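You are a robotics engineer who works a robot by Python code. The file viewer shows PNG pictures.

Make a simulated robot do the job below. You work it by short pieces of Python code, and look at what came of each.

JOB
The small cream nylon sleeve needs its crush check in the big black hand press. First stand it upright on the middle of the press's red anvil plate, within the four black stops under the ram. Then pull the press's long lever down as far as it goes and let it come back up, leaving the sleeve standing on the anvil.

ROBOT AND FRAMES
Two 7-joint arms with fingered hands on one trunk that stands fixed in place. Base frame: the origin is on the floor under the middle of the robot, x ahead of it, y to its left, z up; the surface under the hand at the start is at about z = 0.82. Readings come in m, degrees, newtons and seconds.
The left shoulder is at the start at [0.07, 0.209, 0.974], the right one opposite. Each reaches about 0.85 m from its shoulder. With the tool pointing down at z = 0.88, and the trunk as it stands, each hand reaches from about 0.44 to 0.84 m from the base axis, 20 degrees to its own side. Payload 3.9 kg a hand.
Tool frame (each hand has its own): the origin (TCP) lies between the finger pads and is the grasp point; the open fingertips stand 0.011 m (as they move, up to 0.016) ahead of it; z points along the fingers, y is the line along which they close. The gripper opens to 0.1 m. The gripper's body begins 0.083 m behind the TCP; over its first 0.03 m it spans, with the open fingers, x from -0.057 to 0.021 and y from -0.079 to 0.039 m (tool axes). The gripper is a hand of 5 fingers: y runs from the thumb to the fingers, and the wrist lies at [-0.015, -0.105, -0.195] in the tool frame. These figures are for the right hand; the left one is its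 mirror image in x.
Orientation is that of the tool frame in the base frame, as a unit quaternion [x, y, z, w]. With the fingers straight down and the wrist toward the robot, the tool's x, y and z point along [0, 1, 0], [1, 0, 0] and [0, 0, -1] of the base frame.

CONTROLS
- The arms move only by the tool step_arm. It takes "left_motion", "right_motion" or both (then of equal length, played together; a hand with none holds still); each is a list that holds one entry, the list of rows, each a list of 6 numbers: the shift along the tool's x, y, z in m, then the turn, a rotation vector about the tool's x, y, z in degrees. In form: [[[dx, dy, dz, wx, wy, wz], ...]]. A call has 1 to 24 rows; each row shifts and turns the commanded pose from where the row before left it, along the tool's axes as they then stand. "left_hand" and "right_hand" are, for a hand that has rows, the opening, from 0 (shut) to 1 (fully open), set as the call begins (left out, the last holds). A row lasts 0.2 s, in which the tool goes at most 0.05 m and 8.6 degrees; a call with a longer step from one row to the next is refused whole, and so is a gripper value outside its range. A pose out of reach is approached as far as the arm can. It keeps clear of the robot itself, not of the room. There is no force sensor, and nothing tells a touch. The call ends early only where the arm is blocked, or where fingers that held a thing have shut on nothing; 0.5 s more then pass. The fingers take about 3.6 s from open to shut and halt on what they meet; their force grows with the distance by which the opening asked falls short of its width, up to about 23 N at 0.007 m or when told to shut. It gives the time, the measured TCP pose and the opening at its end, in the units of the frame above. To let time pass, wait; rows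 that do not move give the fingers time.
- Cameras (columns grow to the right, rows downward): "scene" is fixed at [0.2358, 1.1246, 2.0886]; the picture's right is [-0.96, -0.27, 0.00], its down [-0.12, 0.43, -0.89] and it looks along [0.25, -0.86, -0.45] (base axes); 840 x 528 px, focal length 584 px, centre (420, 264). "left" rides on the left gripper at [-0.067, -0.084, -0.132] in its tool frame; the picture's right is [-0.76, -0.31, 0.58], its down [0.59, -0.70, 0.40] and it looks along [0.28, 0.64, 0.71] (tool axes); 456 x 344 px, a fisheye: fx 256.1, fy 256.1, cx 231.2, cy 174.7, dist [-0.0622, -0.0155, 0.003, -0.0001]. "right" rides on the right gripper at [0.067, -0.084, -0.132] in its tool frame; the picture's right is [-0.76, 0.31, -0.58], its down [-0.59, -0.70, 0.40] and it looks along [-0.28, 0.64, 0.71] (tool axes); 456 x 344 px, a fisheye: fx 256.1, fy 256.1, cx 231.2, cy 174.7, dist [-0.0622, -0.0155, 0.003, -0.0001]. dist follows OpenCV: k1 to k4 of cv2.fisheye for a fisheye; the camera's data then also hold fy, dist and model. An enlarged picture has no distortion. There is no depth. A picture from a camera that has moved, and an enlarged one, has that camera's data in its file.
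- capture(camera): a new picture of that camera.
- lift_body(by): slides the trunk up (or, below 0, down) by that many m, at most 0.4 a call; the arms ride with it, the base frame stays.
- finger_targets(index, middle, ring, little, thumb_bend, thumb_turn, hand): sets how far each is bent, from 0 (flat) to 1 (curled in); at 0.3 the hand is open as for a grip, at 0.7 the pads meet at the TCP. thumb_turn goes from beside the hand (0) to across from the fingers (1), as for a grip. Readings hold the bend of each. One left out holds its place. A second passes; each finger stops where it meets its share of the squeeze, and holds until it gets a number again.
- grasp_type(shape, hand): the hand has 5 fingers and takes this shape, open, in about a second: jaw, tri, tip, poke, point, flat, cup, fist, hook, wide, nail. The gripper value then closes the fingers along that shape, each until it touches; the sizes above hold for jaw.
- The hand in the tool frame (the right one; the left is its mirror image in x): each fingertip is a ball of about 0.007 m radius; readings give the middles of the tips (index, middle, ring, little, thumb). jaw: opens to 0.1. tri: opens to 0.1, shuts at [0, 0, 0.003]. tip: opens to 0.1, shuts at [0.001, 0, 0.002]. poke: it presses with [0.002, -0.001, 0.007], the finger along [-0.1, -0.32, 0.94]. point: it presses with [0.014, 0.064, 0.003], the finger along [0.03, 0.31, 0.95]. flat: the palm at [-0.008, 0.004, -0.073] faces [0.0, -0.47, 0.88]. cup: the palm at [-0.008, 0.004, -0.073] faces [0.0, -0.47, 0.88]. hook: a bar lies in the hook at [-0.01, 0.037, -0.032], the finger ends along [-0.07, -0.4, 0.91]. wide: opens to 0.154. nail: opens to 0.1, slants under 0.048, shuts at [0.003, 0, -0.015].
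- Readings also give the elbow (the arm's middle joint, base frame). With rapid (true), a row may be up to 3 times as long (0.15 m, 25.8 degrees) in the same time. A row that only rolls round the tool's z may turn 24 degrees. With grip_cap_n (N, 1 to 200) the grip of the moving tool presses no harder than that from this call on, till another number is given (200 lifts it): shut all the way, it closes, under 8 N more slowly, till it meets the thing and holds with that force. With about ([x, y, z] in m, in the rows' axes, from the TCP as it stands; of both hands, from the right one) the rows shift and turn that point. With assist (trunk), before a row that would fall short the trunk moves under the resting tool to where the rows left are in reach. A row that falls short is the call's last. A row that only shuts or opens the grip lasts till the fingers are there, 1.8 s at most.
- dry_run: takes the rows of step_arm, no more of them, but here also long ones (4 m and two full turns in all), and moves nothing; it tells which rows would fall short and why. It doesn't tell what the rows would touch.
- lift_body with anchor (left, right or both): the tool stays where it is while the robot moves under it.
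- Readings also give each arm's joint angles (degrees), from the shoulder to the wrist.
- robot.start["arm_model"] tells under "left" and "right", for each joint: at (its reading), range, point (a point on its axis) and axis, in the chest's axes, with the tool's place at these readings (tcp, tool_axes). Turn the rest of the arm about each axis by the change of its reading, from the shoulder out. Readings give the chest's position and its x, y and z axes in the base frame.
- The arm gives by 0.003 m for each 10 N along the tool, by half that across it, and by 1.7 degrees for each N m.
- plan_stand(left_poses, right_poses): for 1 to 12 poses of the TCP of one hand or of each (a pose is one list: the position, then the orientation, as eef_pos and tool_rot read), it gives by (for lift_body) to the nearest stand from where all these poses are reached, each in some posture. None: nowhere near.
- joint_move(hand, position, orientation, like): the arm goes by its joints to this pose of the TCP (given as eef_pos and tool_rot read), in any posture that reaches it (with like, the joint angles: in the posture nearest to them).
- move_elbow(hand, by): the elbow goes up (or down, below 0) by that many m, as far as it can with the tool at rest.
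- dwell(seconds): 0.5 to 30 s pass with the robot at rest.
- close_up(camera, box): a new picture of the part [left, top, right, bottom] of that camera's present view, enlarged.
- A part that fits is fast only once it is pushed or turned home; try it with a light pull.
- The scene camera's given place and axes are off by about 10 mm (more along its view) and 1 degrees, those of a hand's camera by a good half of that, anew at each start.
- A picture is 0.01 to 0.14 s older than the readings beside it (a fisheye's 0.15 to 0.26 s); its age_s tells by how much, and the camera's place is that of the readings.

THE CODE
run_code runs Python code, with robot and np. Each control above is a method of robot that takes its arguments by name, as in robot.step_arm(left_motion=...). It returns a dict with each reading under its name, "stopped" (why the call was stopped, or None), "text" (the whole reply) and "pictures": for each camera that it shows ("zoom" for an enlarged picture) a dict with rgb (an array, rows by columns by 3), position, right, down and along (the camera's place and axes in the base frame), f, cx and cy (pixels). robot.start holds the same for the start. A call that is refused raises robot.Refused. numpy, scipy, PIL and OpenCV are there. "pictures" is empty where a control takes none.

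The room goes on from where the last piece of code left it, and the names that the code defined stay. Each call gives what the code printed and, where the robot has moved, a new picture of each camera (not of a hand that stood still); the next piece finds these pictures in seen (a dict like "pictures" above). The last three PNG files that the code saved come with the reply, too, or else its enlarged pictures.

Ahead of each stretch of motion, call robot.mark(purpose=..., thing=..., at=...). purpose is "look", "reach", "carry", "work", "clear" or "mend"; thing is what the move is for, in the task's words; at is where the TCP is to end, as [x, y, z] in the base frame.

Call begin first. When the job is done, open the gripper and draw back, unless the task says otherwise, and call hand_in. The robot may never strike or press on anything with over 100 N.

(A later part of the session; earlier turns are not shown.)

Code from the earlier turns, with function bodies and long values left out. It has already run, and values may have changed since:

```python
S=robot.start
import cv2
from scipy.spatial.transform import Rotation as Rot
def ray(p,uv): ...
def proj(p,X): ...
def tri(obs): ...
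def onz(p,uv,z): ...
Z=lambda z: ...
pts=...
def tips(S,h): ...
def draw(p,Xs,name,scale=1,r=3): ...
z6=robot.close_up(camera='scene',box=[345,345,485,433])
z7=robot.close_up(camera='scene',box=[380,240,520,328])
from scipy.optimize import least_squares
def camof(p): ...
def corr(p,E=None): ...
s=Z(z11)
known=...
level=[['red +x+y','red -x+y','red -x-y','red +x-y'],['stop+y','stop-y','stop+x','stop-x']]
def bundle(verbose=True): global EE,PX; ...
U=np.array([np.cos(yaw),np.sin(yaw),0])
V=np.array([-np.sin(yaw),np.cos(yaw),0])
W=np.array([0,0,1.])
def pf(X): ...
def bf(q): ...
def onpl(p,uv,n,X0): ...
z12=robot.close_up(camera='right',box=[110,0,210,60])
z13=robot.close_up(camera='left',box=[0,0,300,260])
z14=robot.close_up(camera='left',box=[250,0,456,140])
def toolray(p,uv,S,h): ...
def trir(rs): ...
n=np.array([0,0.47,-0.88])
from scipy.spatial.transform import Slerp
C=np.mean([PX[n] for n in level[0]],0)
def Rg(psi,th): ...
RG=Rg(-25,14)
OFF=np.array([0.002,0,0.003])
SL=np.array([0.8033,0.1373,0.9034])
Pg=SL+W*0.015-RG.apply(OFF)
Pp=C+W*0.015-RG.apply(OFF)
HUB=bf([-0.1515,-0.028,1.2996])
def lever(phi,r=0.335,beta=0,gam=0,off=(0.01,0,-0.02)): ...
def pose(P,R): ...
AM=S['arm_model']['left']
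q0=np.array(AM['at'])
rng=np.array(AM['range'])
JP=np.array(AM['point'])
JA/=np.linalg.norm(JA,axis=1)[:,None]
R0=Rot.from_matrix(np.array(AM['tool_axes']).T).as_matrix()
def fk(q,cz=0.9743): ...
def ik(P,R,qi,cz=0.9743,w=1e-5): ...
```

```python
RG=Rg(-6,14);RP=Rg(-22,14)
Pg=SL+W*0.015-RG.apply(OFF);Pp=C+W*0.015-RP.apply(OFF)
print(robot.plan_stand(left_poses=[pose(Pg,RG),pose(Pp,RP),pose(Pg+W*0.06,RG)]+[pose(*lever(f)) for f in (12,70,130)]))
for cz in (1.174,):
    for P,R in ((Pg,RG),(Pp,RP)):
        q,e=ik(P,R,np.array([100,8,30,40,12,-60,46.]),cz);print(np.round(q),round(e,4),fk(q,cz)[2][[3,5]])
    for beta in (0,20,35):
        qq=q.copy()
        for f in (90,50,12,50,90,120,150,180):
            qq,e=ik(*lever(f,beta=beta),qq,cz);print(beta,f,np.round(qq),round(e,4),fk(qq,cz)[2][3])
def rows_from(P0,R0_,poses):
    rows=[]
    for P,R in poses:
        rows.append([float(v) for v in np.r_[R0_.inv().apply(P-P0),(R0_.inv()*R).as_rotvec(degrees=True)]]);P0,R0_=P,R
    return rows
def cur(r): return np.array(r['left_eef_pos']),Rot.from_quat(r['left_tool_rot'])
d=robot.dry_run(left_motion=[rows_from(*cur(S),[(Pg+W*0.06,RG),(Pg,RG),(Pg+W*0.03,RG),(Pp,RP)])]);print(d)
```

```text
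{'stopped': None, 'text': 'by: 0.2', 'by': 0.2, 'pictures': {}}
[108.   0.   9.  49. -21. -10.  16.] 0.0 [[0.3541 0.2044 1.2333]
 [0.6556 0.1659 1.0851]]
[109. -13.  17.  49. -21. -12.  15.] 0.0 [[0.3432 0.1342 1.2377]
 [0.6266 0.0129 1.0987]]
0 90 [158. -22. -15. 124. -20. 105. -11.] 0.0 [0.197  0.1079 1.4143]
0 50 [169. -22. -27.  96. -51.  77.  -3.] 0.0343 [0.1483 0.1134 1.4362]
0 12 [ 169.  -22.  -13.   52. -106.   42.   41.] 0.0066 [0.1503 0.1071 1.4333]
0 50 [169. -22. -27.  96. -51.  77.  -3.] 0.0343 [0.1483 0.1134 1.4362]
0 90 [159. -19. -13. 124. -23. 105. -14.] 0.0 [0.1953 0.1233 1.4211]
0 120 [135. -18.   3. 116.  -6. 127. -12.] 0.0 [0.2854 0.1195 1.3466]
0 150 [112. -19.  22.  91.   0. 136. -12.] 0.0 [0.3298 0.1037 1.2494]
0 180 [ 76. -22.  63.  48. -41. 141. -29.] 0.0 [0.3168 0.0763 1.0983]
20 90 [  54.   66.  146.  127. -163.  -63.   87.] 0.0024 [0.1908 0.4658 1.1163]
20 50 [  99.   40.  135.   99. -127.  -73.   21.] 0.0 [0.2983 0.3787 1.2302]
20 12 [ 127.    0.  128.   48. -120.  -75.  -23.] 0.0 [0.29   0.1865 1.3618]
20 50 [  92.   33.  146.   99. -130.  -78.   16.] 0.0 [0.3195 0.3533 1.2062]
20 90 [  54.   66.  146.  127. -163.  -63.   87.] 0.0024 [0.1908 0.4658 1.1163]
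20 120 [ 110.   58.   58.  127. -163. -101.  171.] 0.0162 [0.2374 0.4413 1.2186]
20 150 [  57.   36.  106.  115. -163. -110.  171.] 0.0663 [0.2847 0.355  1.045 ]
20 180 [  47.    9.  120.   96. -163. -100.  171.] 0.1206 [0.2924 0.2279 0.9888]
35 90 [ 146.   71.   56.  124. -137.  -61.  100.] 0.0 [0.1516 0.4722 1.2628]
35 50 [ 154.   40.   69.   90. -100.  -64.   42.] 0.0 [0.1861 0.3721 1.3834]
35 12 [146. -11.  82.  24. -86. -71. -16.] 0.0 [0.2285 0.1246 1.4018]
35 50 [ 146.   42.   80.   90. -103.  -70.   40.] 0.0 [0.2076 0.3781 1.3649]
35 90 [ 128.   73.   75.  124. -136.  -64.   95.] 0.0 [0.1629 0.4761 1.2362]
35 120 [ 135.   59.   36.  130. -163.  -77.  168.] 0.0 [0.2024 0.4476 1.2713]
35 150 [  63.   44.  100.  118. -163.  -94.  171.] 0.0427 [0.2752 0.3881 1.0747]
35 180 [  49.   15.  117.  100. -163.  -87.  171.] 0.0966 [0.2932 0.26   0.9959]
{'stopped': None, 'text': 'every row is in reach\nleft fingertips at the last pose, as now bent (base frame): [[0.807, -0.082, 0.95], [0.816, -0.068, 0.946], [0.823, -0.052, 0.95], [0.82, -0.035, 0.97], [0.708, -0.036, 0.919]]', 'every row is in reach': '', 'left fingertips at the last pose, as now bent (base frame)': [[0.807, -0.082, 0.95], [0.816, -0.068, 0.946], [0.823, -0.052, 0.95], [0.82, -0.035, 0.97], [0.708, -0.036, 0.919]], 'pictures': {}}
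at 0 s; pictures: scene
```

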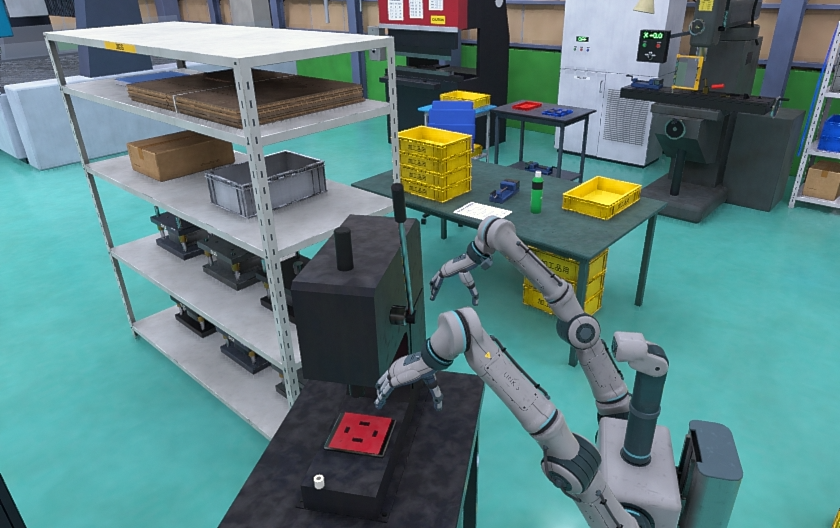

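```python
from math import comb
def ease(n):
    t=np.arange(1,n+1)/n
    return 0.35*t+0.65*(3*t**2-2*t**3)
def bez(ctrl,Ra,Rb,n):
    ctrl=np.array(ctrl);k=len(ctrl)-1;sl=Slerp([0,1],Rot.concatenate([Ra,Rb]))
    return [(sum(comb(k,i)*t**i*(1-t)**(k-i)*ctrl[i] for i in range(k+1)),sl(min(t,1))) for t in ease(n)]
def show(r):
    for k in ('stopped','t','left_eef_pos','left_tool_rot','left_finger_gap','left_bend','left_fingertips','left_joint angles','left_elbow','chest position'):
        print(k,r.get(k))
CMD=cur(S)
def go(poses,**kw):
    global CMD,last
    rows=rows_from(*CMD,poses)
    last=robot.step_arm(left_motion=[rows],**kw);CMD=poses[-1]
    show(last);P,R=cur(last);print('err',P-CMD[0],(CMD[1].inv()*R).as_rotvec(degrees=True))
    return last
Ppre=Pg+W*0.055-0.008*U
robot.mark(purpose='reach',thing='cream nylon sleeve',at=[float(v) for v in Pg])
r=robot.grasp_type(shape='tri',hand='left');show(r)
r=go(bez([CMD[0],[0.74,0.195,1.09],Ppre],CMD[1],RG,14),left_hand=0.6)
```

```text
stopped None
t 0.9
left_eef_pos [0.5272, 0.2084, 1.2913]
left_tool_rot [0.707, 0.707, 0.0, 0.0]
left_finger_gap 0.0999
left_bend [0.31, 0.3, 0.9, 0.91, 0.29, 0.98]
left_fingertips [[-0.0086, 0.0548, -0.0006], [0.0094, 0.0568, 0.0043], [0.0236, -0.0148, -0.0339], [0.0348, -0.0143, -0.041], [0.0, -0.058, 0.0029]]
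left_joint angles [157.6, 8.4, 29.6, 25.9, 12.1, -121.6, 46.5]
left_elbow [0.2011, 0.2354, 1.2293]
chest position [0.0006, 0.0001, 0.9743]
stopped None
t 4.3
left_eef_pos [0.7935, 0.1339, 0.9785]
left_tool_rot [0.737, 0.664, 0.081, 0.093]
left_finger_gap 0.0606
left_bend [0.46, 0.46, 0.93, 0.96, 0.46, 1.0]
left_fingertips [[-0.0093, 0.0368, 0.0044], [0.0078, 0.0365, 0.0041], [0.0247, -0.0158, -0.041], [0.033, -0.0162, -0.0473], [0.0003, -0.0377, 0.0031]]
left_joint angles [128.1, 4.5, 21.0, 43.6, -14.5, -42.1, 19.2]
left_elbow [0.3114, 0.2217, 1.1304]
chest position [0.0005, 0.0001, 0.9743]
err [-0.0009 -0.0011  0.0022] [-0.1718 -0.2273 -0.0624]
at 4 s; pictures: scene, left
```

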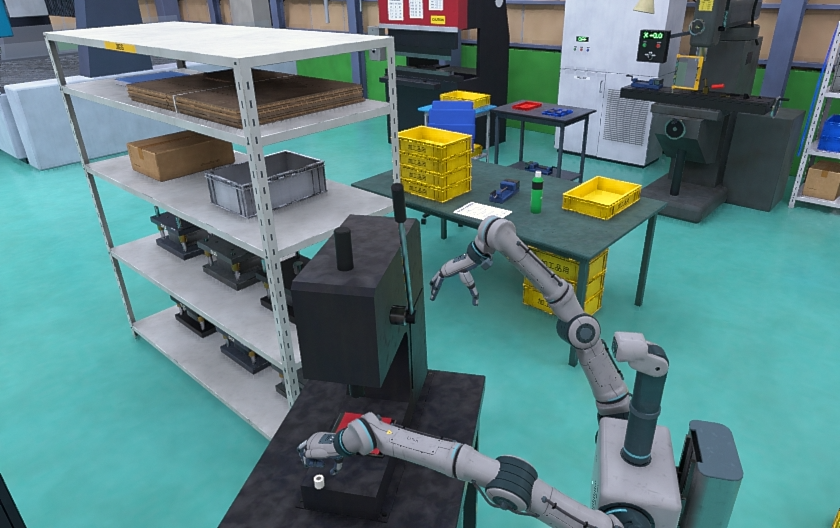

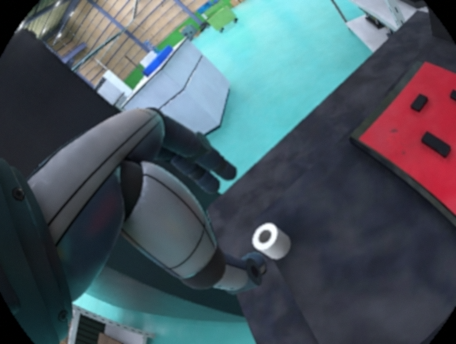

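```python
def cu(cam,box):
    z=robot.close_up(camera=cam,box=box);p=Z(z);p['cam']=cam;return p
rc=robot.capture(camera='left');show(rc)
y1=cu('left',[190,150,330,290]);y2=cu('left',[345,55,456,175]);y3=cu('scene',[275,410,415,498])
T=list(tips(last,'left'))
draw(corr(y1),T+[PX['sleeve_top'],SL],'a.png',2)
draw(corr(y2),[PX[k] for k in level[0]+level[1]],'b.png',2)
draw(corr(y3),T+[PX['sleeve_top'],SL],'c.png',1)
print(y1['position'],seen['left']['position'],cur(last)[0]+cur(last)[1].apply([-0.067,-0.084,-0.132]))
```

```text
stopped None
t None
left_eef_pos None
left_tool_rot None
left_finger_gap None
left_bend None
left_fingertips None
left_joint angles None
left_elbow None
chest position None
[0.6744 0.0799 1.0865] [0.6744 0.0799 1.0865] [0.6734 0.0796 1.0862]
at 4 s; pictures: a.png, b.png, c.png
```

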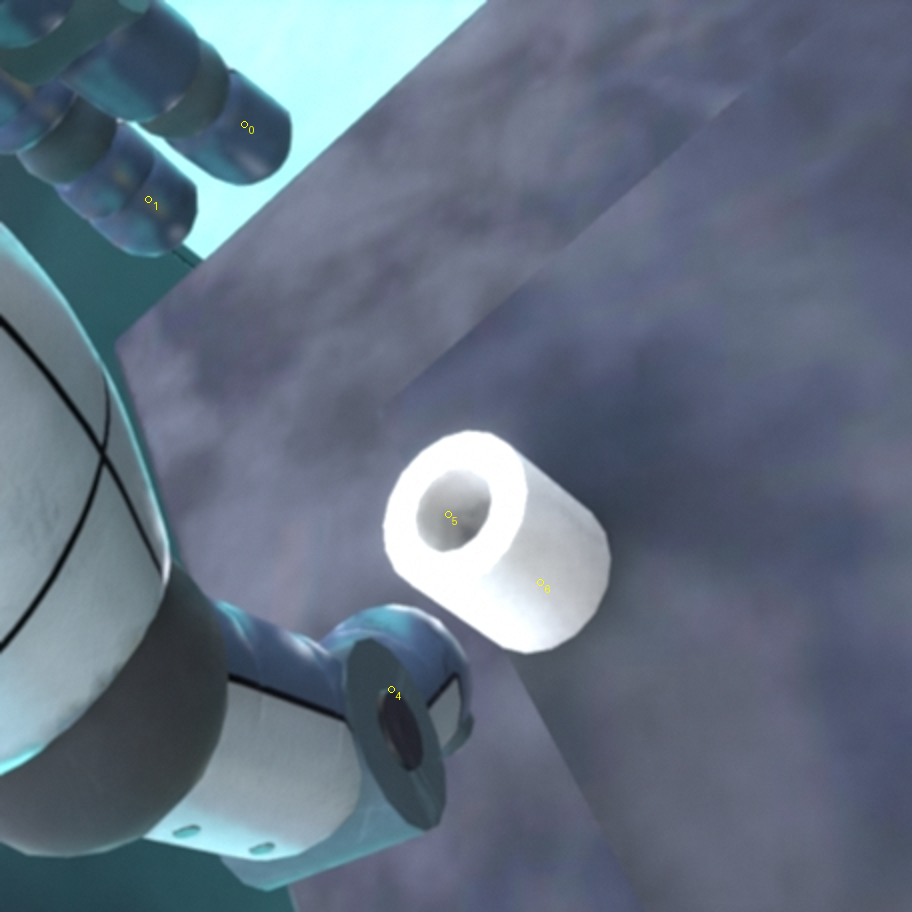

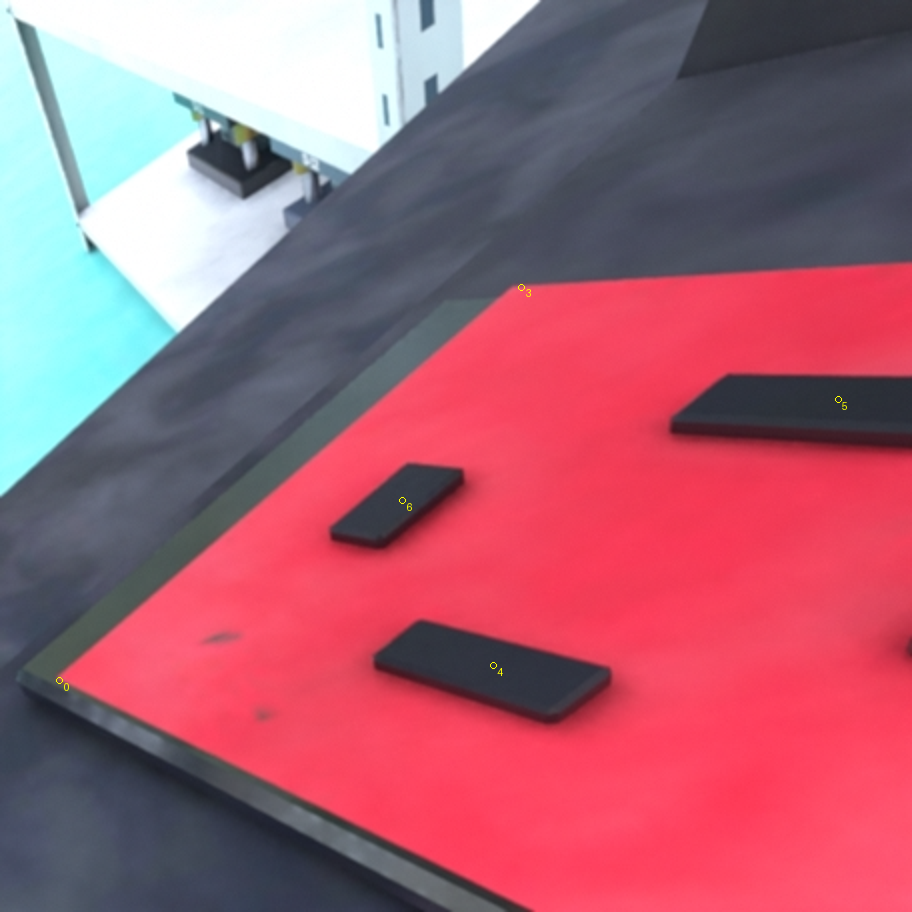

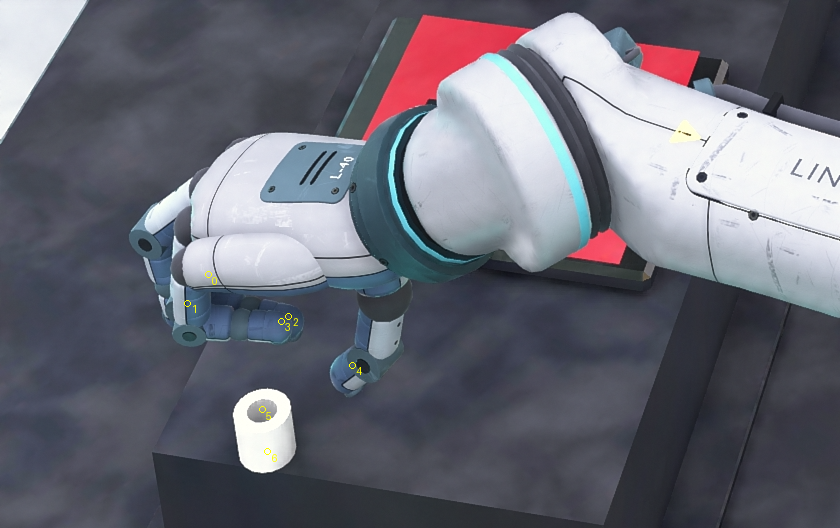

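```python
pts['sleeve_top'].append((y1,(227,255)))
pts['red +x+y'].append((y2,(30,337.5)));pts['red +x-y'].append((y2,(255.5,143)))
pts['stop+y'].append((y2,(242,330)));pts['stop+x'].append((y2,(198.5,249)))
known+=[(y1,(120,65),T[0],3),(y1,(72,101),T[1],3),(y3,(350,374),T[4],4)]
bundle()
st=PX['sleeve_top']
for uv in ((478,431),(385,530),(430,593),(527,490)): print(np.linalg.norm(onz(corr(y1),np.array(uv)/2,st[2])-st))
print(tri([(corr(y1),(542/2,578/2)),(corr(s),(237,451))]))
```

```text
[[ 0.0035 -0.004   0.025  -0.0042 -0.0025  0.03  ]
 [-0.0003  0.0055 -0.0016 -0.006   0.0036  0.0014]
 [ 0.0014 -0.0001  0.005  -0.0016  0.0009 -0.004 ]] 20.657302821752218
sleeve_top [0.8041 0.1363 0.9274] [0.0013 0.0006 0.0011] [array([0.6, 0.5]), array([0.2, 1.7]), array([0.2, 0.2]), array([-0.3, -0.6])]
red +x+y [0.8287 0.017  0.9164] [0.0015 0.0008 0.0013] [array([ 0. , -0.8]), array([1.1, 0.8]), array([ 0.5, -0.2]), array([-0.4,  0.7])]
red -x+y [0.688  0.0097 0.9165] [0.0012 0.001  0.0014] [array([-0.5, -0.1]), array([ 1.2, -0.1]), array([-1.4,  0.3])]
red -x-y [ 0.6953 -0.1305  0.9164] [0.0013 0.0011 0.0014] [array([0.5, 0.2]), array([-0.3, -1.8]), array([-0.1, -0.6])]
red +x-y [ 0.8362 -0.1229  0.9165] [0.0016 0.0012 0.0014] [array([-0.9,  0.1]), array([-0.5,  0.7]), array([1.1, 0.1]), array([0.8, 0.3])]
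stop+y [ 0.7601 -0.0233  0.9211] [0.0013 0.0009 0.0014] [array([-0.6,  0.3]), array([ 0.2, -0.5]), array([ 0. , -0.3]), array([0.3, 0.1])]
stop-y [ 0.7634 -0.0897  0.921 ] [0.0014 0.0011 0.0014] [array([ 0.4, -0.1]), array([-0.5, -0.1]), array([ 0.1, -0.7])]
stop+x [ 0.8027 -0.0542  0.9211] [0.0014 0.001  0.0014] [array([0.1, 0.1]), array([-0.5,  0.4]), array([0.5, 0.2]), array([-0. , -0.1])]
stop-x [ 0.72   -0.0579  0.9211] [0.0013 0.001  0.0014] [array([ 0., -0.]), array([-0.2, -0.1]), array([-0.1,  0.3])]
base -x+y [0.6511 0.138  0.9027] [0.0011 0.001  0.0016] [array([0.1, 0.1]), array([-0.4, -0.8]), array([-0.2,  0.3])]
bolt [0.6401 0.1182 0.8249] [0.0013 0.0011 0.002 ] [array([-0.3, -0. ]), array([ 0.4, -0.2]), array([-0.4,  0.2])]
hub [ 0.5976 -0.0929  1.2999] [0.0013 0.0014 0.0013] [array([1.5, 1.9]), array([ 1.5, -1.1]), array([0.1, 0.3])]
rodbase [ 0.6098 -0.0858  1.3152] [0.0013 0.0014 0.0012] [array([ 0.6, -5. ]), array([-0.9,  0.8]), array([-1.3,  0.3])]
[array([-0.6, -4.2]), array([-2.5,  4.1]), array([ 0.5, -1. ]), array([1.5, 2.7]), array([-1.2,  0.3]), array([-0.8,  0.5]), array([-0.2,  1.3]), array([0.1, 0.7]), array([-7.9,  2.3]), array([-0.1,  0.4]), array([-1. , -0.2]), array([-0.2,  0.1]), array([ 5.3, -1.8]), array([ 1., -2.]), array([ 1.3, -0.3]), array([ 3.2, -7.5])]
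0.012119991235771819
0.011864891180328935
0.012316453132261027
0.012014192984034123
(array([0.8045, 0.1365, 0.9031]), array([0.0004, 0.0004]))
at 4 s; pictures: none, as the robot has not moved
```

```python
SL=np.array([0.8042,0.1363,0.903]);C=np.mean([PX[n] for n in level[0]],0);print(C)
OFF=np.array([-0.0005,0,0.0035]);RG=Rg(-6,13);RP=Rg(-22,13)
Pg=SL+W*0.016-RG.apply(OFF)
MOUNT=np.array([-0.067,-0.084,-0.132])
Rm=cur(last)[1]
CMD=((cur(last)[0]+y1['position']-Rm.apply(MOUNT))/2,CMD[1])
robot.mark(purpose='reach',thing='cream nylon sleeve',at=[float(v) for v in Pg])
r=go(bez([CMD[0],Pg+W*0.035,Pg+W*0.02,Pg],CMD[1],RG,7),left_hand=0.42)
y4=cu('left',[180,140,300,260]);y5=cu('scene',[270,430,410,518])
T=list(tips(last,'left'));print(np.array(T))
draw(corr(y4),T+[PX['sleeve_top'],SL],'a.png',2);draw(corr(y5),T+[PX['sleeve_top'],SL],'c.png',1)
```

```text
[ 0.762  -0.0567  0.9165]
stopped None
t 6.2
left_eef_pos [0.8043, 0.1388, 0.9257]
left_tool_rot [0.739, 0.665, 0.076, 0.084]
left_finger_gap 0.0411
left_bend [0.53, 0.54, 0.94, 0.96, 0.54, 1.0]
left_fingertips [[-0.0084, 0.0281, 0.0043], [0.0087, 0.028, 0.004], [0.0227, -0.0174, -0.0413], [0.0323, -0.0161, -0.049], [-0.0004, -0.0256, 0.0022]]
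left_joint angles [122.7, 5.0, 22.0, 43.0, -18.6, -38.4, 19.2]
left_elbow [0.3263, 0.2235, 1.1078]
chest position [-0.0008, 0.0004, 0.9754]
err [0.0008 0.0019 0.0033] [-0.0009  0.0271  0.0372]
[[0.8316 0.1275 0.9278]
 [0.8332 0.1445 0.9281]
 [0.7806 0.1641 0.962 ]
 [0.7811 0.1737 0.9698]
 [0.7799 0.141  0.9178]]
at 6 s; pictures: scene, left, a.png, c.png
```

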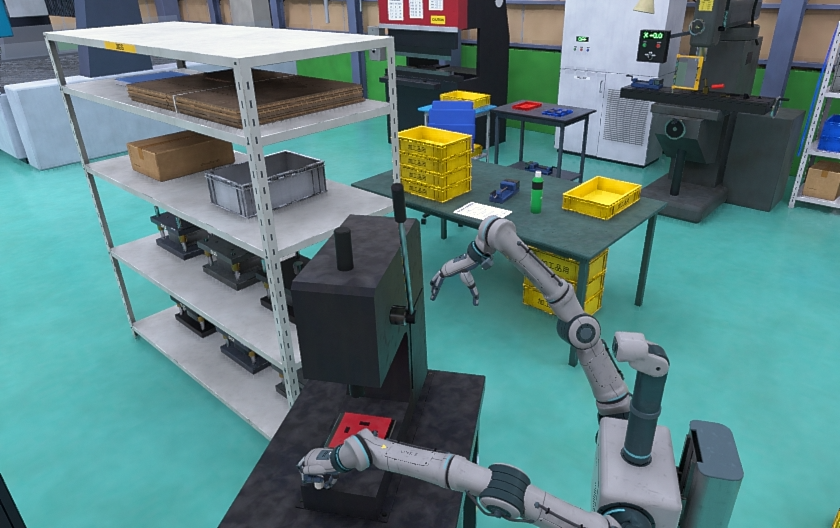

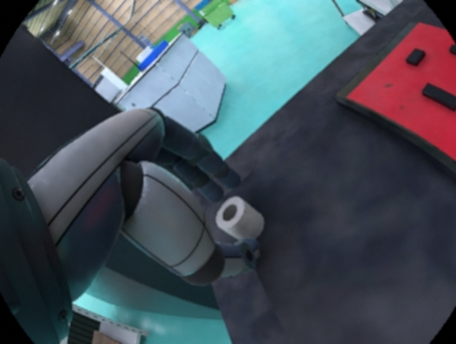

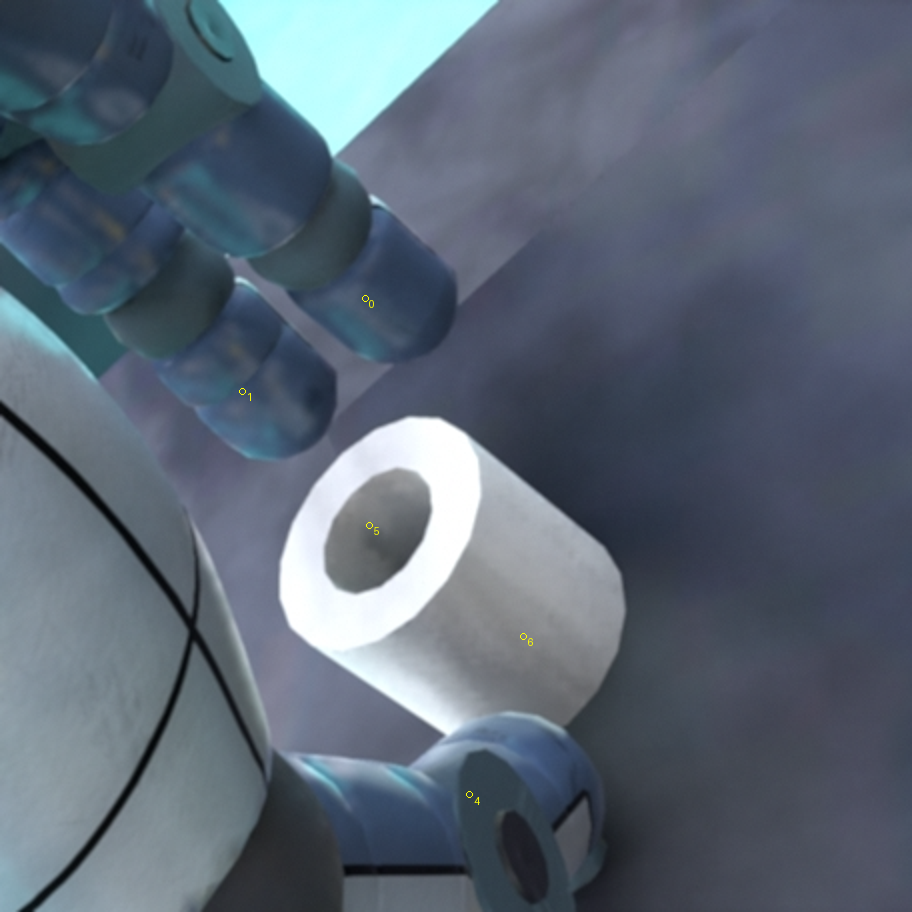

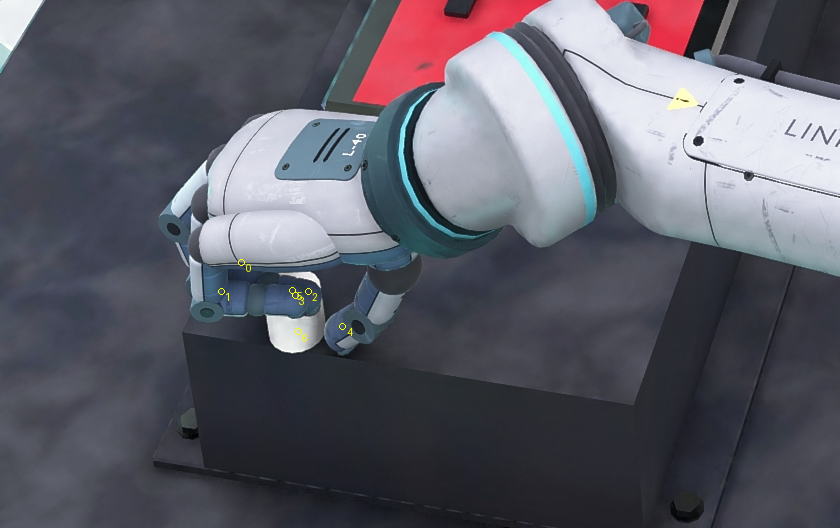

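```python
Rm=cur(last)[1]
print('tcp from cam',y4['position']-Rm.apply(MOUNT),'cmd',CMD[0])
y6=cu('left',[325,10,456,140])
draw(corr(y6),[PX[k] for k in level[0]+level[1]],'b.png',2)
```

```text
tcp from cam [0.8031 0.1367 0.926 ] cmd [0.8035 0.1369 0.9224]
at 6 s; pictures: b.png
```

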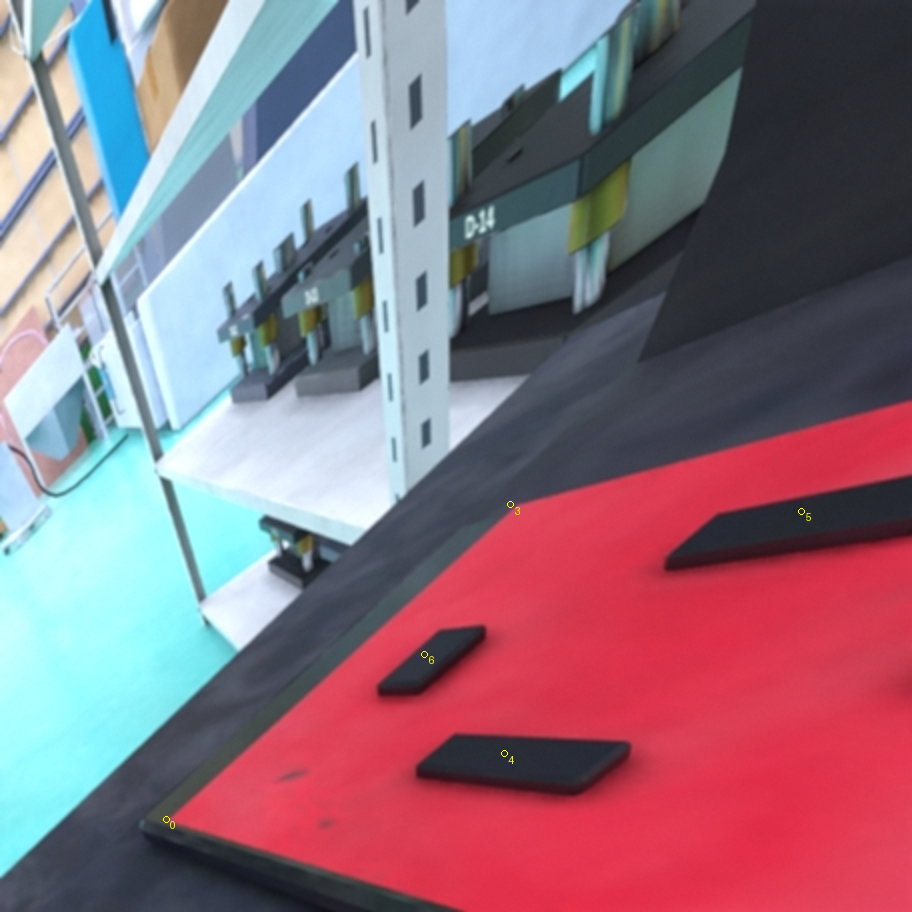

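```python
def pnp(obs):
    def res(x):
        r=[]
        for p,uv,X in obs:
            q=corr(p);q['position']=q['position']+x[:3];Rr=Rot.from_rotvec(x[3:])
            for k in('right','down','along'): q[k]=Rr.apply(q[k])
            r+=list(proj(q,X)-uv)
        return np.r_[r,x[:3]/0.002,x[3:]/0.003]
    so=least_squares(res,np.zeros(6),x_scale=0.001);return so.x,so.fun
print(pnp([(y4,(378/2,530/2),PX['sleeve_top']),(y6,(173/2,822/2),PX['red +x+y']),(y6,(517/2,505/2),PX['red +x-y']),(y6,(433/2,655/2),PX['stop+x']),(y6,(515/2,757/2),PX['stop+y'])]))
for uv,i in (((396,302),0),((274,398),1),((520,795),4)):
    o,d=ray(corr(y4),np.array(uv)/2);X=o+d*((T[i]-o)@d);print(i,X,T[i])
print(tri([(corr(y4),(260,398)),(corr(y5),(343,333))]))
```

```text
(array([ 0.0013,  0.0007,  0.0004, -0.0032, -0.0005,  0.0019]), array([ 0.4308,  0.4987, -1.3915, -1.0882,  0.7513,  0.0207, -0.4055,
        0.0925, -0.5353, -0.6998,  0.6328,  0.3308,  0.1816, -1.0766,
       -0.1674,  0.6464]))
0 [0.8305 0.1253 0.9255] [0.8316 0.1275 0.9278]
1 [0.8321 0.1426 0.9255] [0.8332 0.1445 0.9281]
4 [0.7786 0.1377 0.9152] [0.7799 0.141  0.9178]
(array([0.7815, 0.1394, 0.9116]), array([0.0001, 0.0001]))
at 6 s; pictures: none, as the robot has not moved
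```

```python
CMD=(np.array([0.8041,0.1376,0.926]),CMD[1])
robot.mark(purpose='reach',thing='cream nylon sleeve',at=[float(v) for v in Pg])
r=go([(Pg,RG)]*7,left_hand=0.0,grip_cap_n=7)
y4=cu('left',[180,140,300,260]);y5=cu('scene',[270,430,410,518])
T=list(tips(last,'left'));print(np.array(T));print('tcp from cam',y4['position']-cur(last)[1].apply(MOUNT))
draw(corr(y4),T+[PX['sleeve_top'],SL],'a.png',2);draw(corr(y5),T+[PX['sleeve_top'],SL],'c.png',1)
```

```text
stopped None
t 8.1
left_eef_pos [0.8023, 0.1367, 0.9237]
left_tool_rot [0.738, 0.665, 0.076, 0.086]
left_finger_gap 0.0198
left_bend [0.63, 0.64, 0.97, 1.0, 0.6, 1.0]
left_fingertips [[-0.009, 0.015, 0.0039], [0.0094, 0.0134, 0.0038], [0.0228, -0.0181, -0.0456], [0.0322, -0.0178, -0.055], [0.0, -0.0174, 0.002]]
left_joint angles [123.3, 5.1, 21.6, 44.5, -18.9, -37.3, 19.4]
left_elbow [0.3247, 0.2257, 1.1051]
chest position [-0.0011, 0.0005, 0.9753]
err [-0.0012 -0.0002  0.0013] [-0.1798 -0.1166 -0.0563]
[[0.8168 0.1261 0.9233]
 [0.8171 0.1446 0.923 ]
 [0.7768 0.1624 0.9639]
 [0.776  0.1719 0.9731]
 [0.7859 0.1384 0.9178]]
tcp from cam [0.8014 0.1384 0.923 ]
at 8 s; pictures: scene, left, a.png, c.png
```

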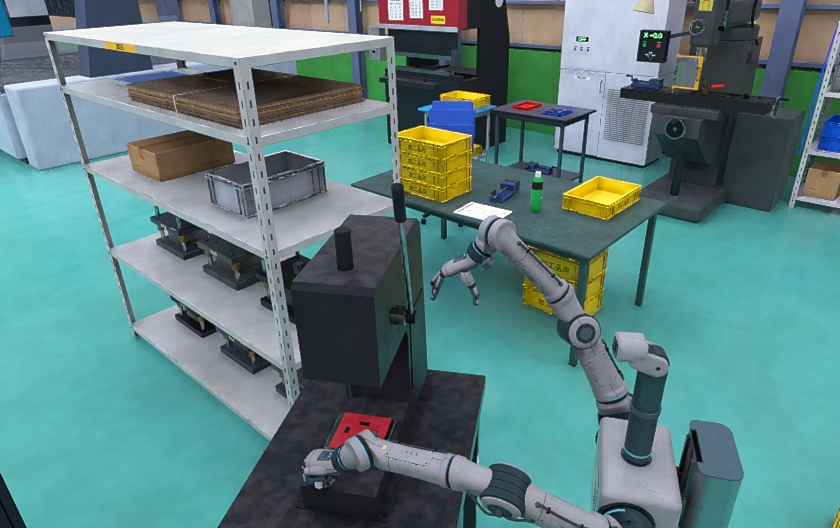

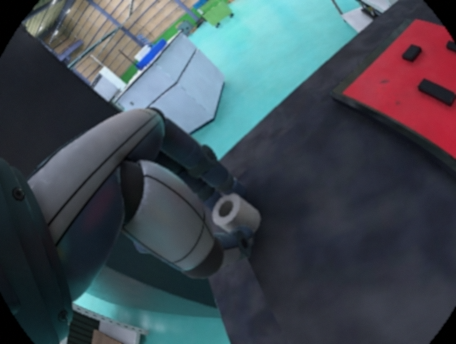

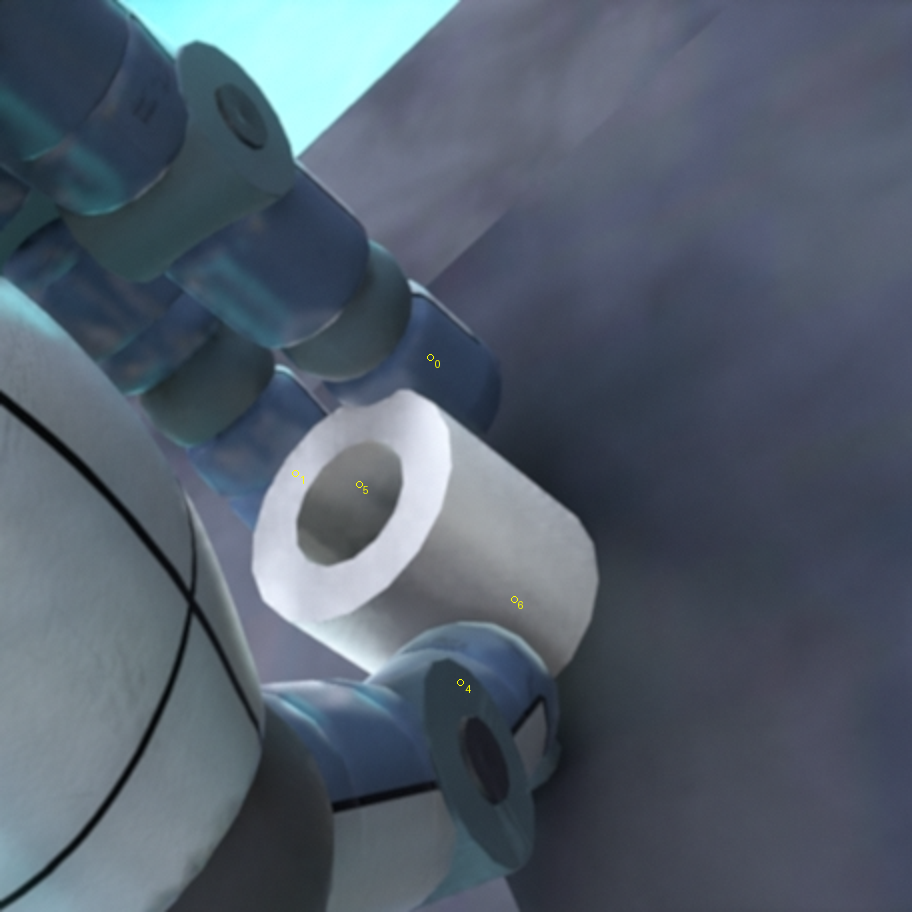

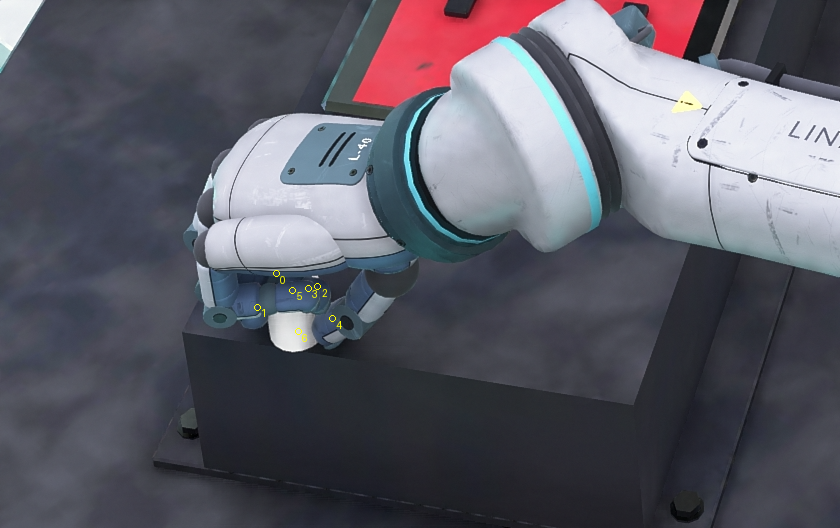

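```python
CMD=(np.array([0.8024,0.137,0.9232]),CMD[1])
SLT=RG.inv().apply(SL+[0.0005,0.0007,0]-CMD[0]);print('sleeve bottom in tool',SLT)
Pp=C-RP.apply(SLT);print(Pp)
Pst=Pp-0.045*U+0.055*V+W*0.014
robot.mark(purpose='carry',thing='cream nylon sleeve',at=[float(v) for v in Pp])
r=go(bez([CMD[0],CMD[0]+W*0.035,CMD[0]+W*0.04-0.01*V,Pst+0.05*V+W*0.01,Pst],RG,RP,13))
y4b=cu('left',[180,140,300,260]);y7=cu('scene',[320,350,460,480]);y8=cu('left',[180,0,400,220])
def circ(p,X,rad,n=24):
    d=X-p['position'];d/=np.linalg.norm(d);e1=np.cross(d,W);e1/=np.linalg.norm(e1);e2=np.cross(d,e1)
    return [X+rad*(np.cos(t)*e1+np.sin(t)*e2) for t in np.linspace(0,2*np.pi,n,endpoint=False)]
def hcirc(X,rad,n=12): return [X+rad*(np.cos(t)*U+np.sin(t)*V) for t in np.linspace(0,2*np.pi,n,endpoint=False)]
P,R=cur(last);wr=P+R.apply([0.015,-0.105,-0.195]);print('wrist',wr,'tcp from cam',y4b['position']-R.apply(MOUNT))
draw(corr(y4b),[],'a.png',2);draw(corr(y7),[wr]+circ(y7,wr,0.05),'c.png',1);draw(corr(y8),hcirc(bf([0,0,1.054]),0.02)+[C],'b.png',2)
```

```text
sleeve bottom in tool [ 0.0002 -0.0023  0.0202]
[ 0.7598 -0.056   0.9367]
stopped None
t 11.2
left_eef_pos [0.7118, -0.0047, 0.9457]
left_tool_rot [0.823, 0.556, 0.064, 0.093]
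left_finger_gap 0.0176
left_bend [0.64, 0.65, 1.0, 1.0, 0.62, 1.0]
left_fingertips [[-0.0078, 0.0146, 0.004], [0.0094, 0.0134, 0.0038], [0.0237, -0.0201, -0.0548], [0.0316, -0.0172, -0.062], [0.0011, -0.0178, 0.0021]]
left_joint angles [138.8, 0.9, 27.2, 68.5, -18.6, -29.0, 16.3]
left_elbow [0.2774, 0.1958, 1.175]
chest position [0.0004, -0.0002, 0.9737]
err [-0.0002 -0.0012 -0.005 ] [ 0.0311  0.1295 -0.0694]
wrist [0.5817 0.0634 1.1122] tcp from cam [ 0.7121 -0.0051  0.9451]
at 11 s; pictures: scene, left, a.png, c.png, b.png
```

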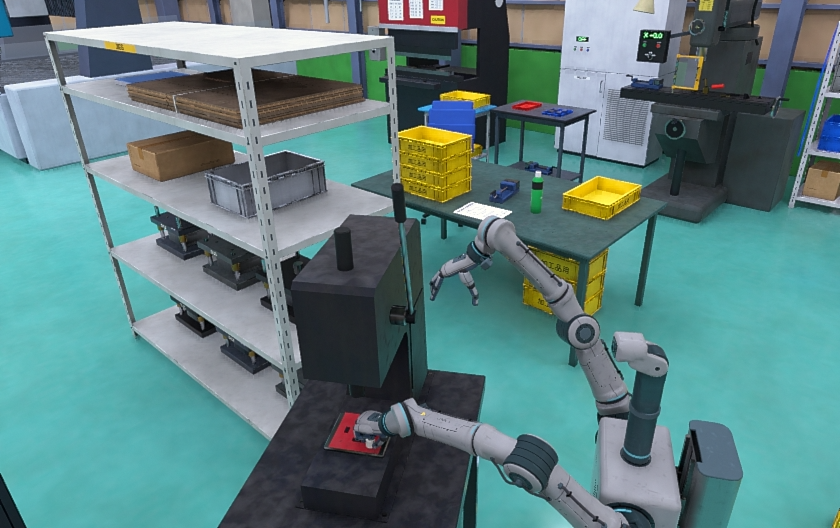

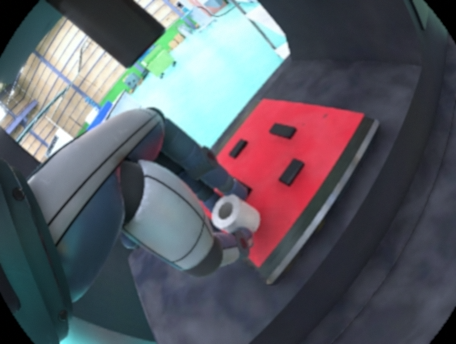

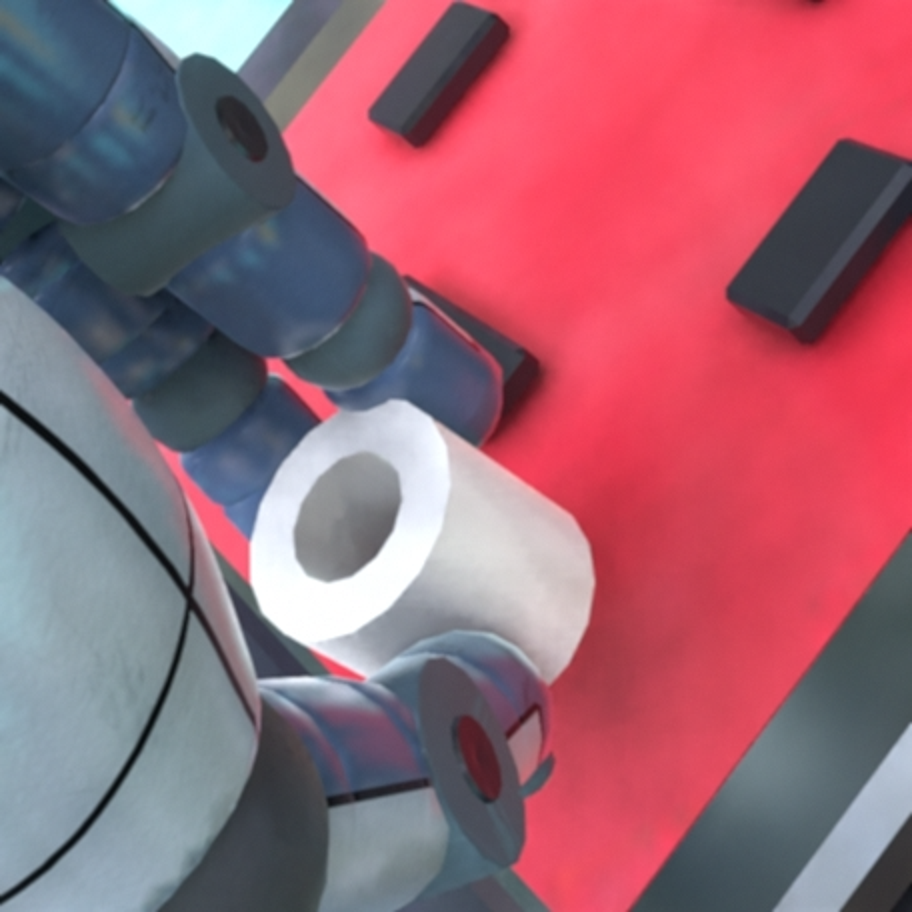

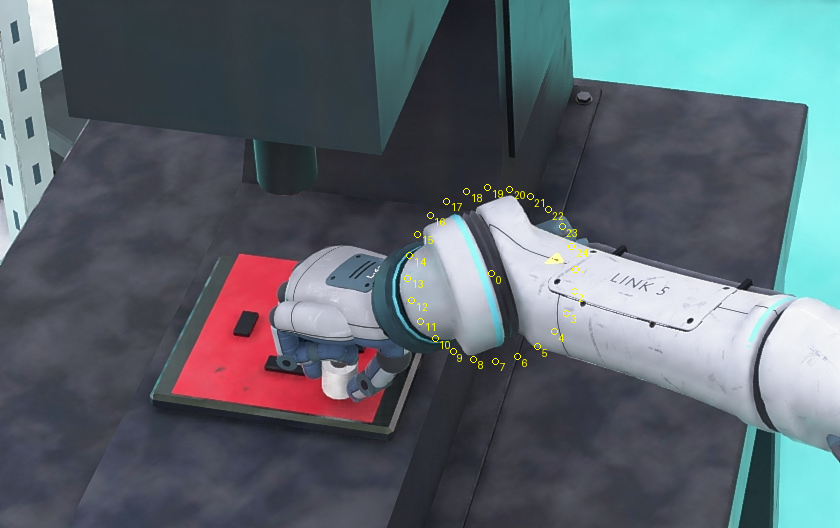

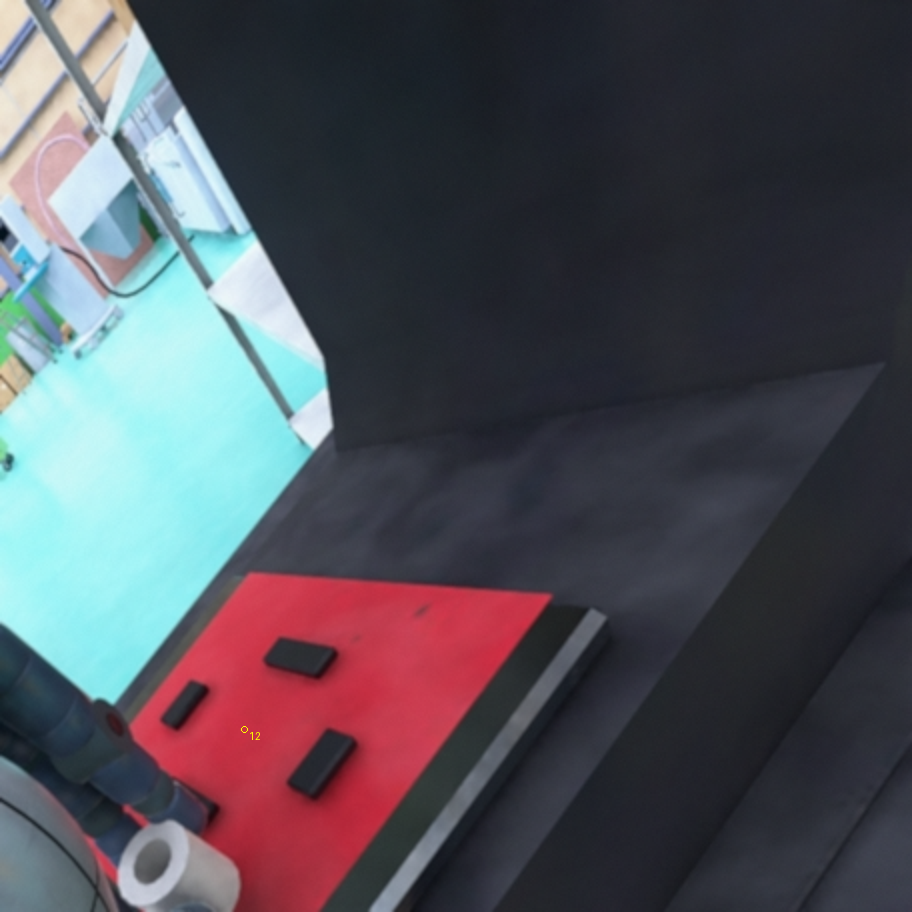

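```python
y9=cu('left',[20,0,220,200])
L=dict(seen['left']);L['cam']='left'
draw(corr(y9),hcirc(bf([0,0,1.054]),0.02),'a.png',2)
draw(corr(L),hcirc(bf([0,0,1.054]),0.02),'b.png',3)
print(corr(L)['position'])
```

```text
[ 0.5805 -0.0214  1.0528]
at 11 s; pictures: a.png, b.png
```

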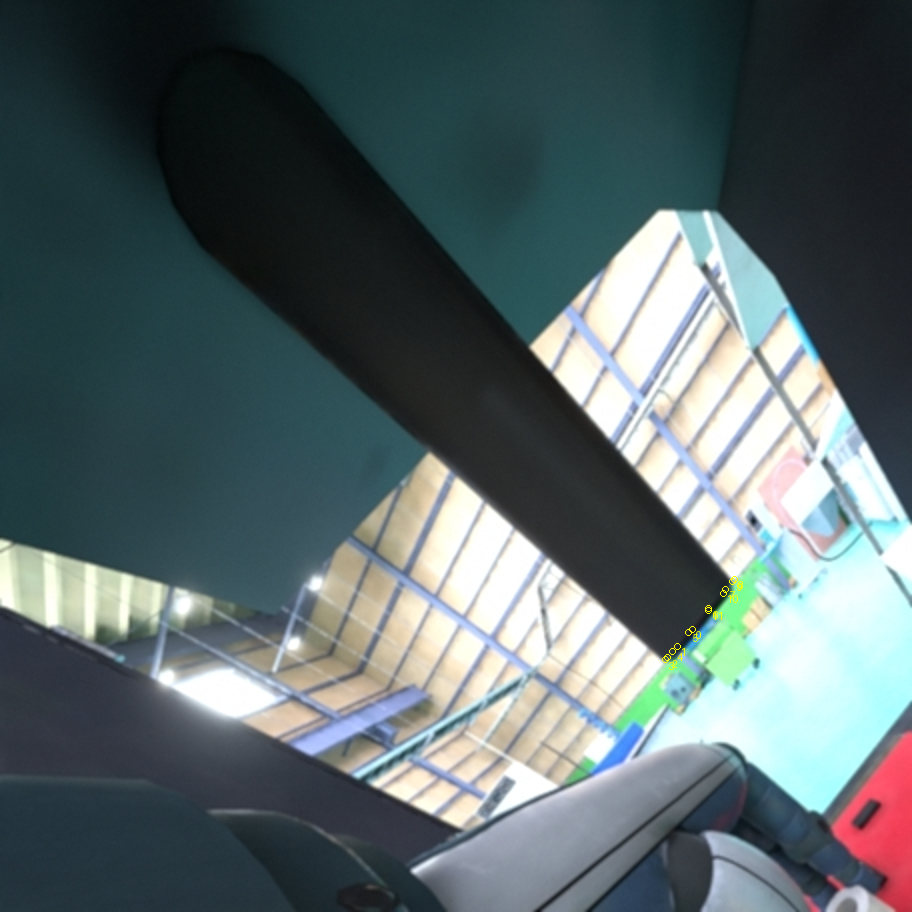

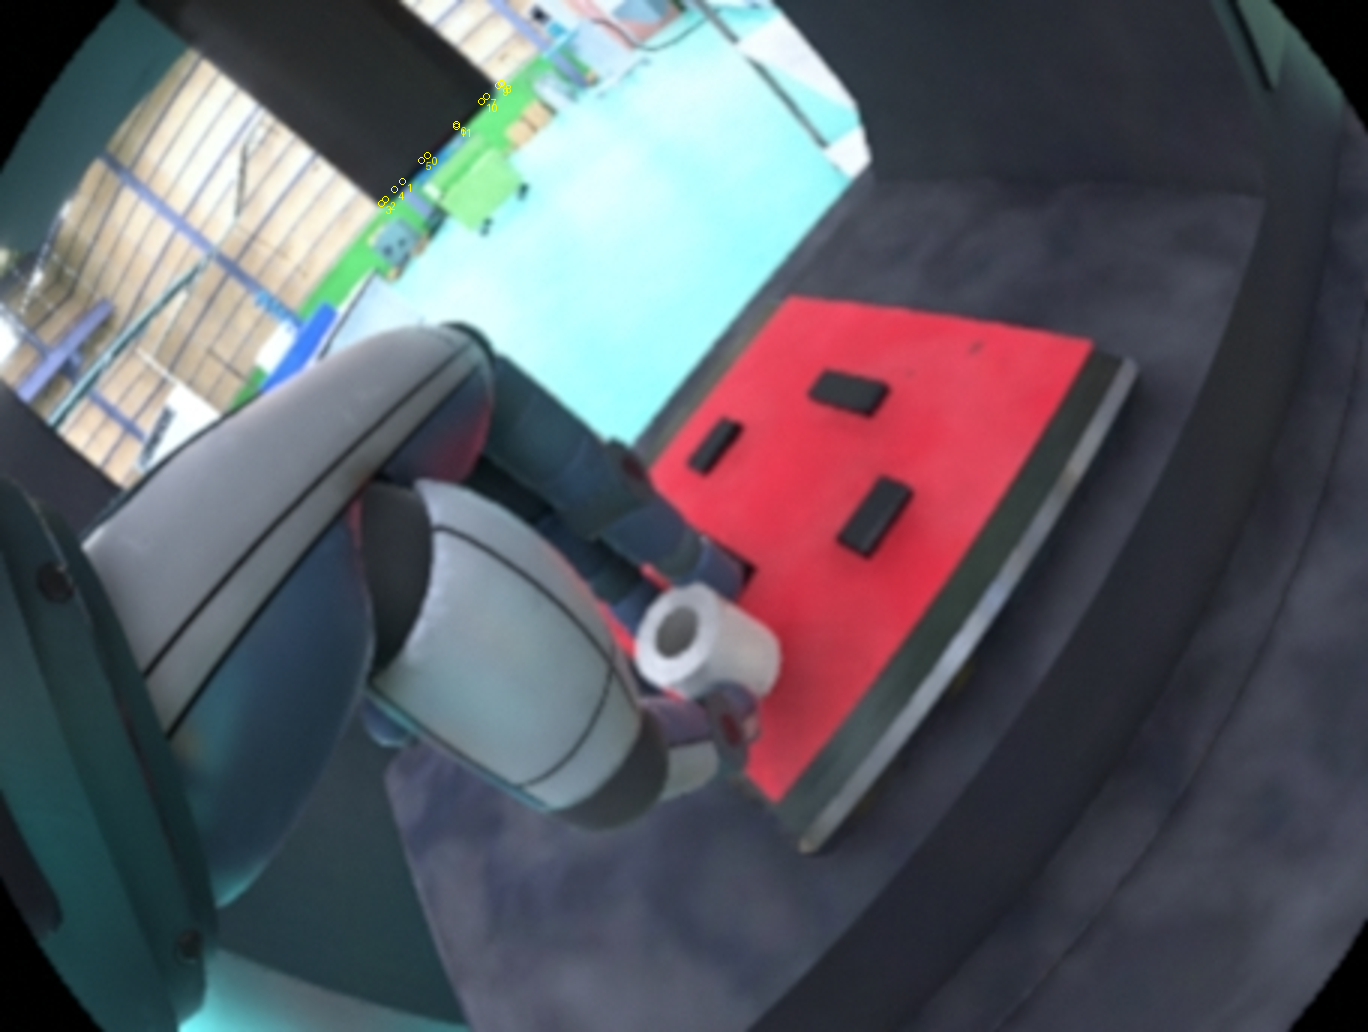

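```python
P,R=cur(last);xt=R.apply([1,0,0]);hh=R.apply([0,1,0])*[1,1,0];hh/=np.linalg.norm(hh)
for uv in ((450,322),(380,335),(320,362),(240,408),(170,452),(120,495),(85,535),(10,480)):
    out=[]
    for x in (-0.005,0.012):
        X=onpl(L,np.array(uv)/3,xt,P+xt*x);out.append((round((X-P)@hh,4),round(X[2],4)))
    print(uv,out)
o=[(y8,(248/2,573/2),PX['red +x-y']),(y8,(552/2,595/2),PX['red -x-y']),(y4b,(436/2,68/2),PX['stop+x']),(y4b,(817/2,228/2),PX['stop-x']),(y8,(298/2,653/2),PX['stop-y']),(L,(777/3,803/3),PX['red -x+y'])]
print(pnp(o))
```

```text
(450, 322) [(np.float64(0.0444), np.float64(1.023)), (np.float64(0.0902), np.float64(1.0144))]
(380, 335) [(np.float64(0.0151), np.float64(1.0368)), (np.float64(0.0525), np.float64(1.0322))]
(320, 362) [(np.float64(-0.0074), np.float64(1.0444)), (np.float64(0.0236), np.float64(1.0419))]
(240, 408) [(np.float64(-0.0309), np.float64(1.0513)), (np.float64(-0.0067), np.float64(1.0509))]
(170, 452) [(np.float64(-0.0467), np.float64(1.0561)), (np.float64(-0.027), np.float64(1.057))]
(120, 495) [(np.float64(-0.0574), np.float64(1.0584)), (np.float64(-0.0408), np.float64(1.06))]
(85, 535) [(np.float64(-0.0651), np.float64(1.0595)), (np.float64(-0.0506), np.float64(1.0614))]
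(10, 480) [(np.float64(-0.0662), np.float64(1.0703)), (np.float64(-0.0521), np.float64(1.0754))]
(array([-0.0006,  0.0002,  0.0016,  0.0004, -0.0038, -0.0007]), array([ 1.2647,  0.6033,  0.1008, -0.1085, -1.5135, -1.3764,  0.5277,
        1.3936, -0.3962, -0.2087,  1.0201, -1.5521, -0.3162,  0.1153,
        0.7861,  0.1459, -1.2568, -0.2178]))
at 11 s; pictures: none, as the robot has not moved
```

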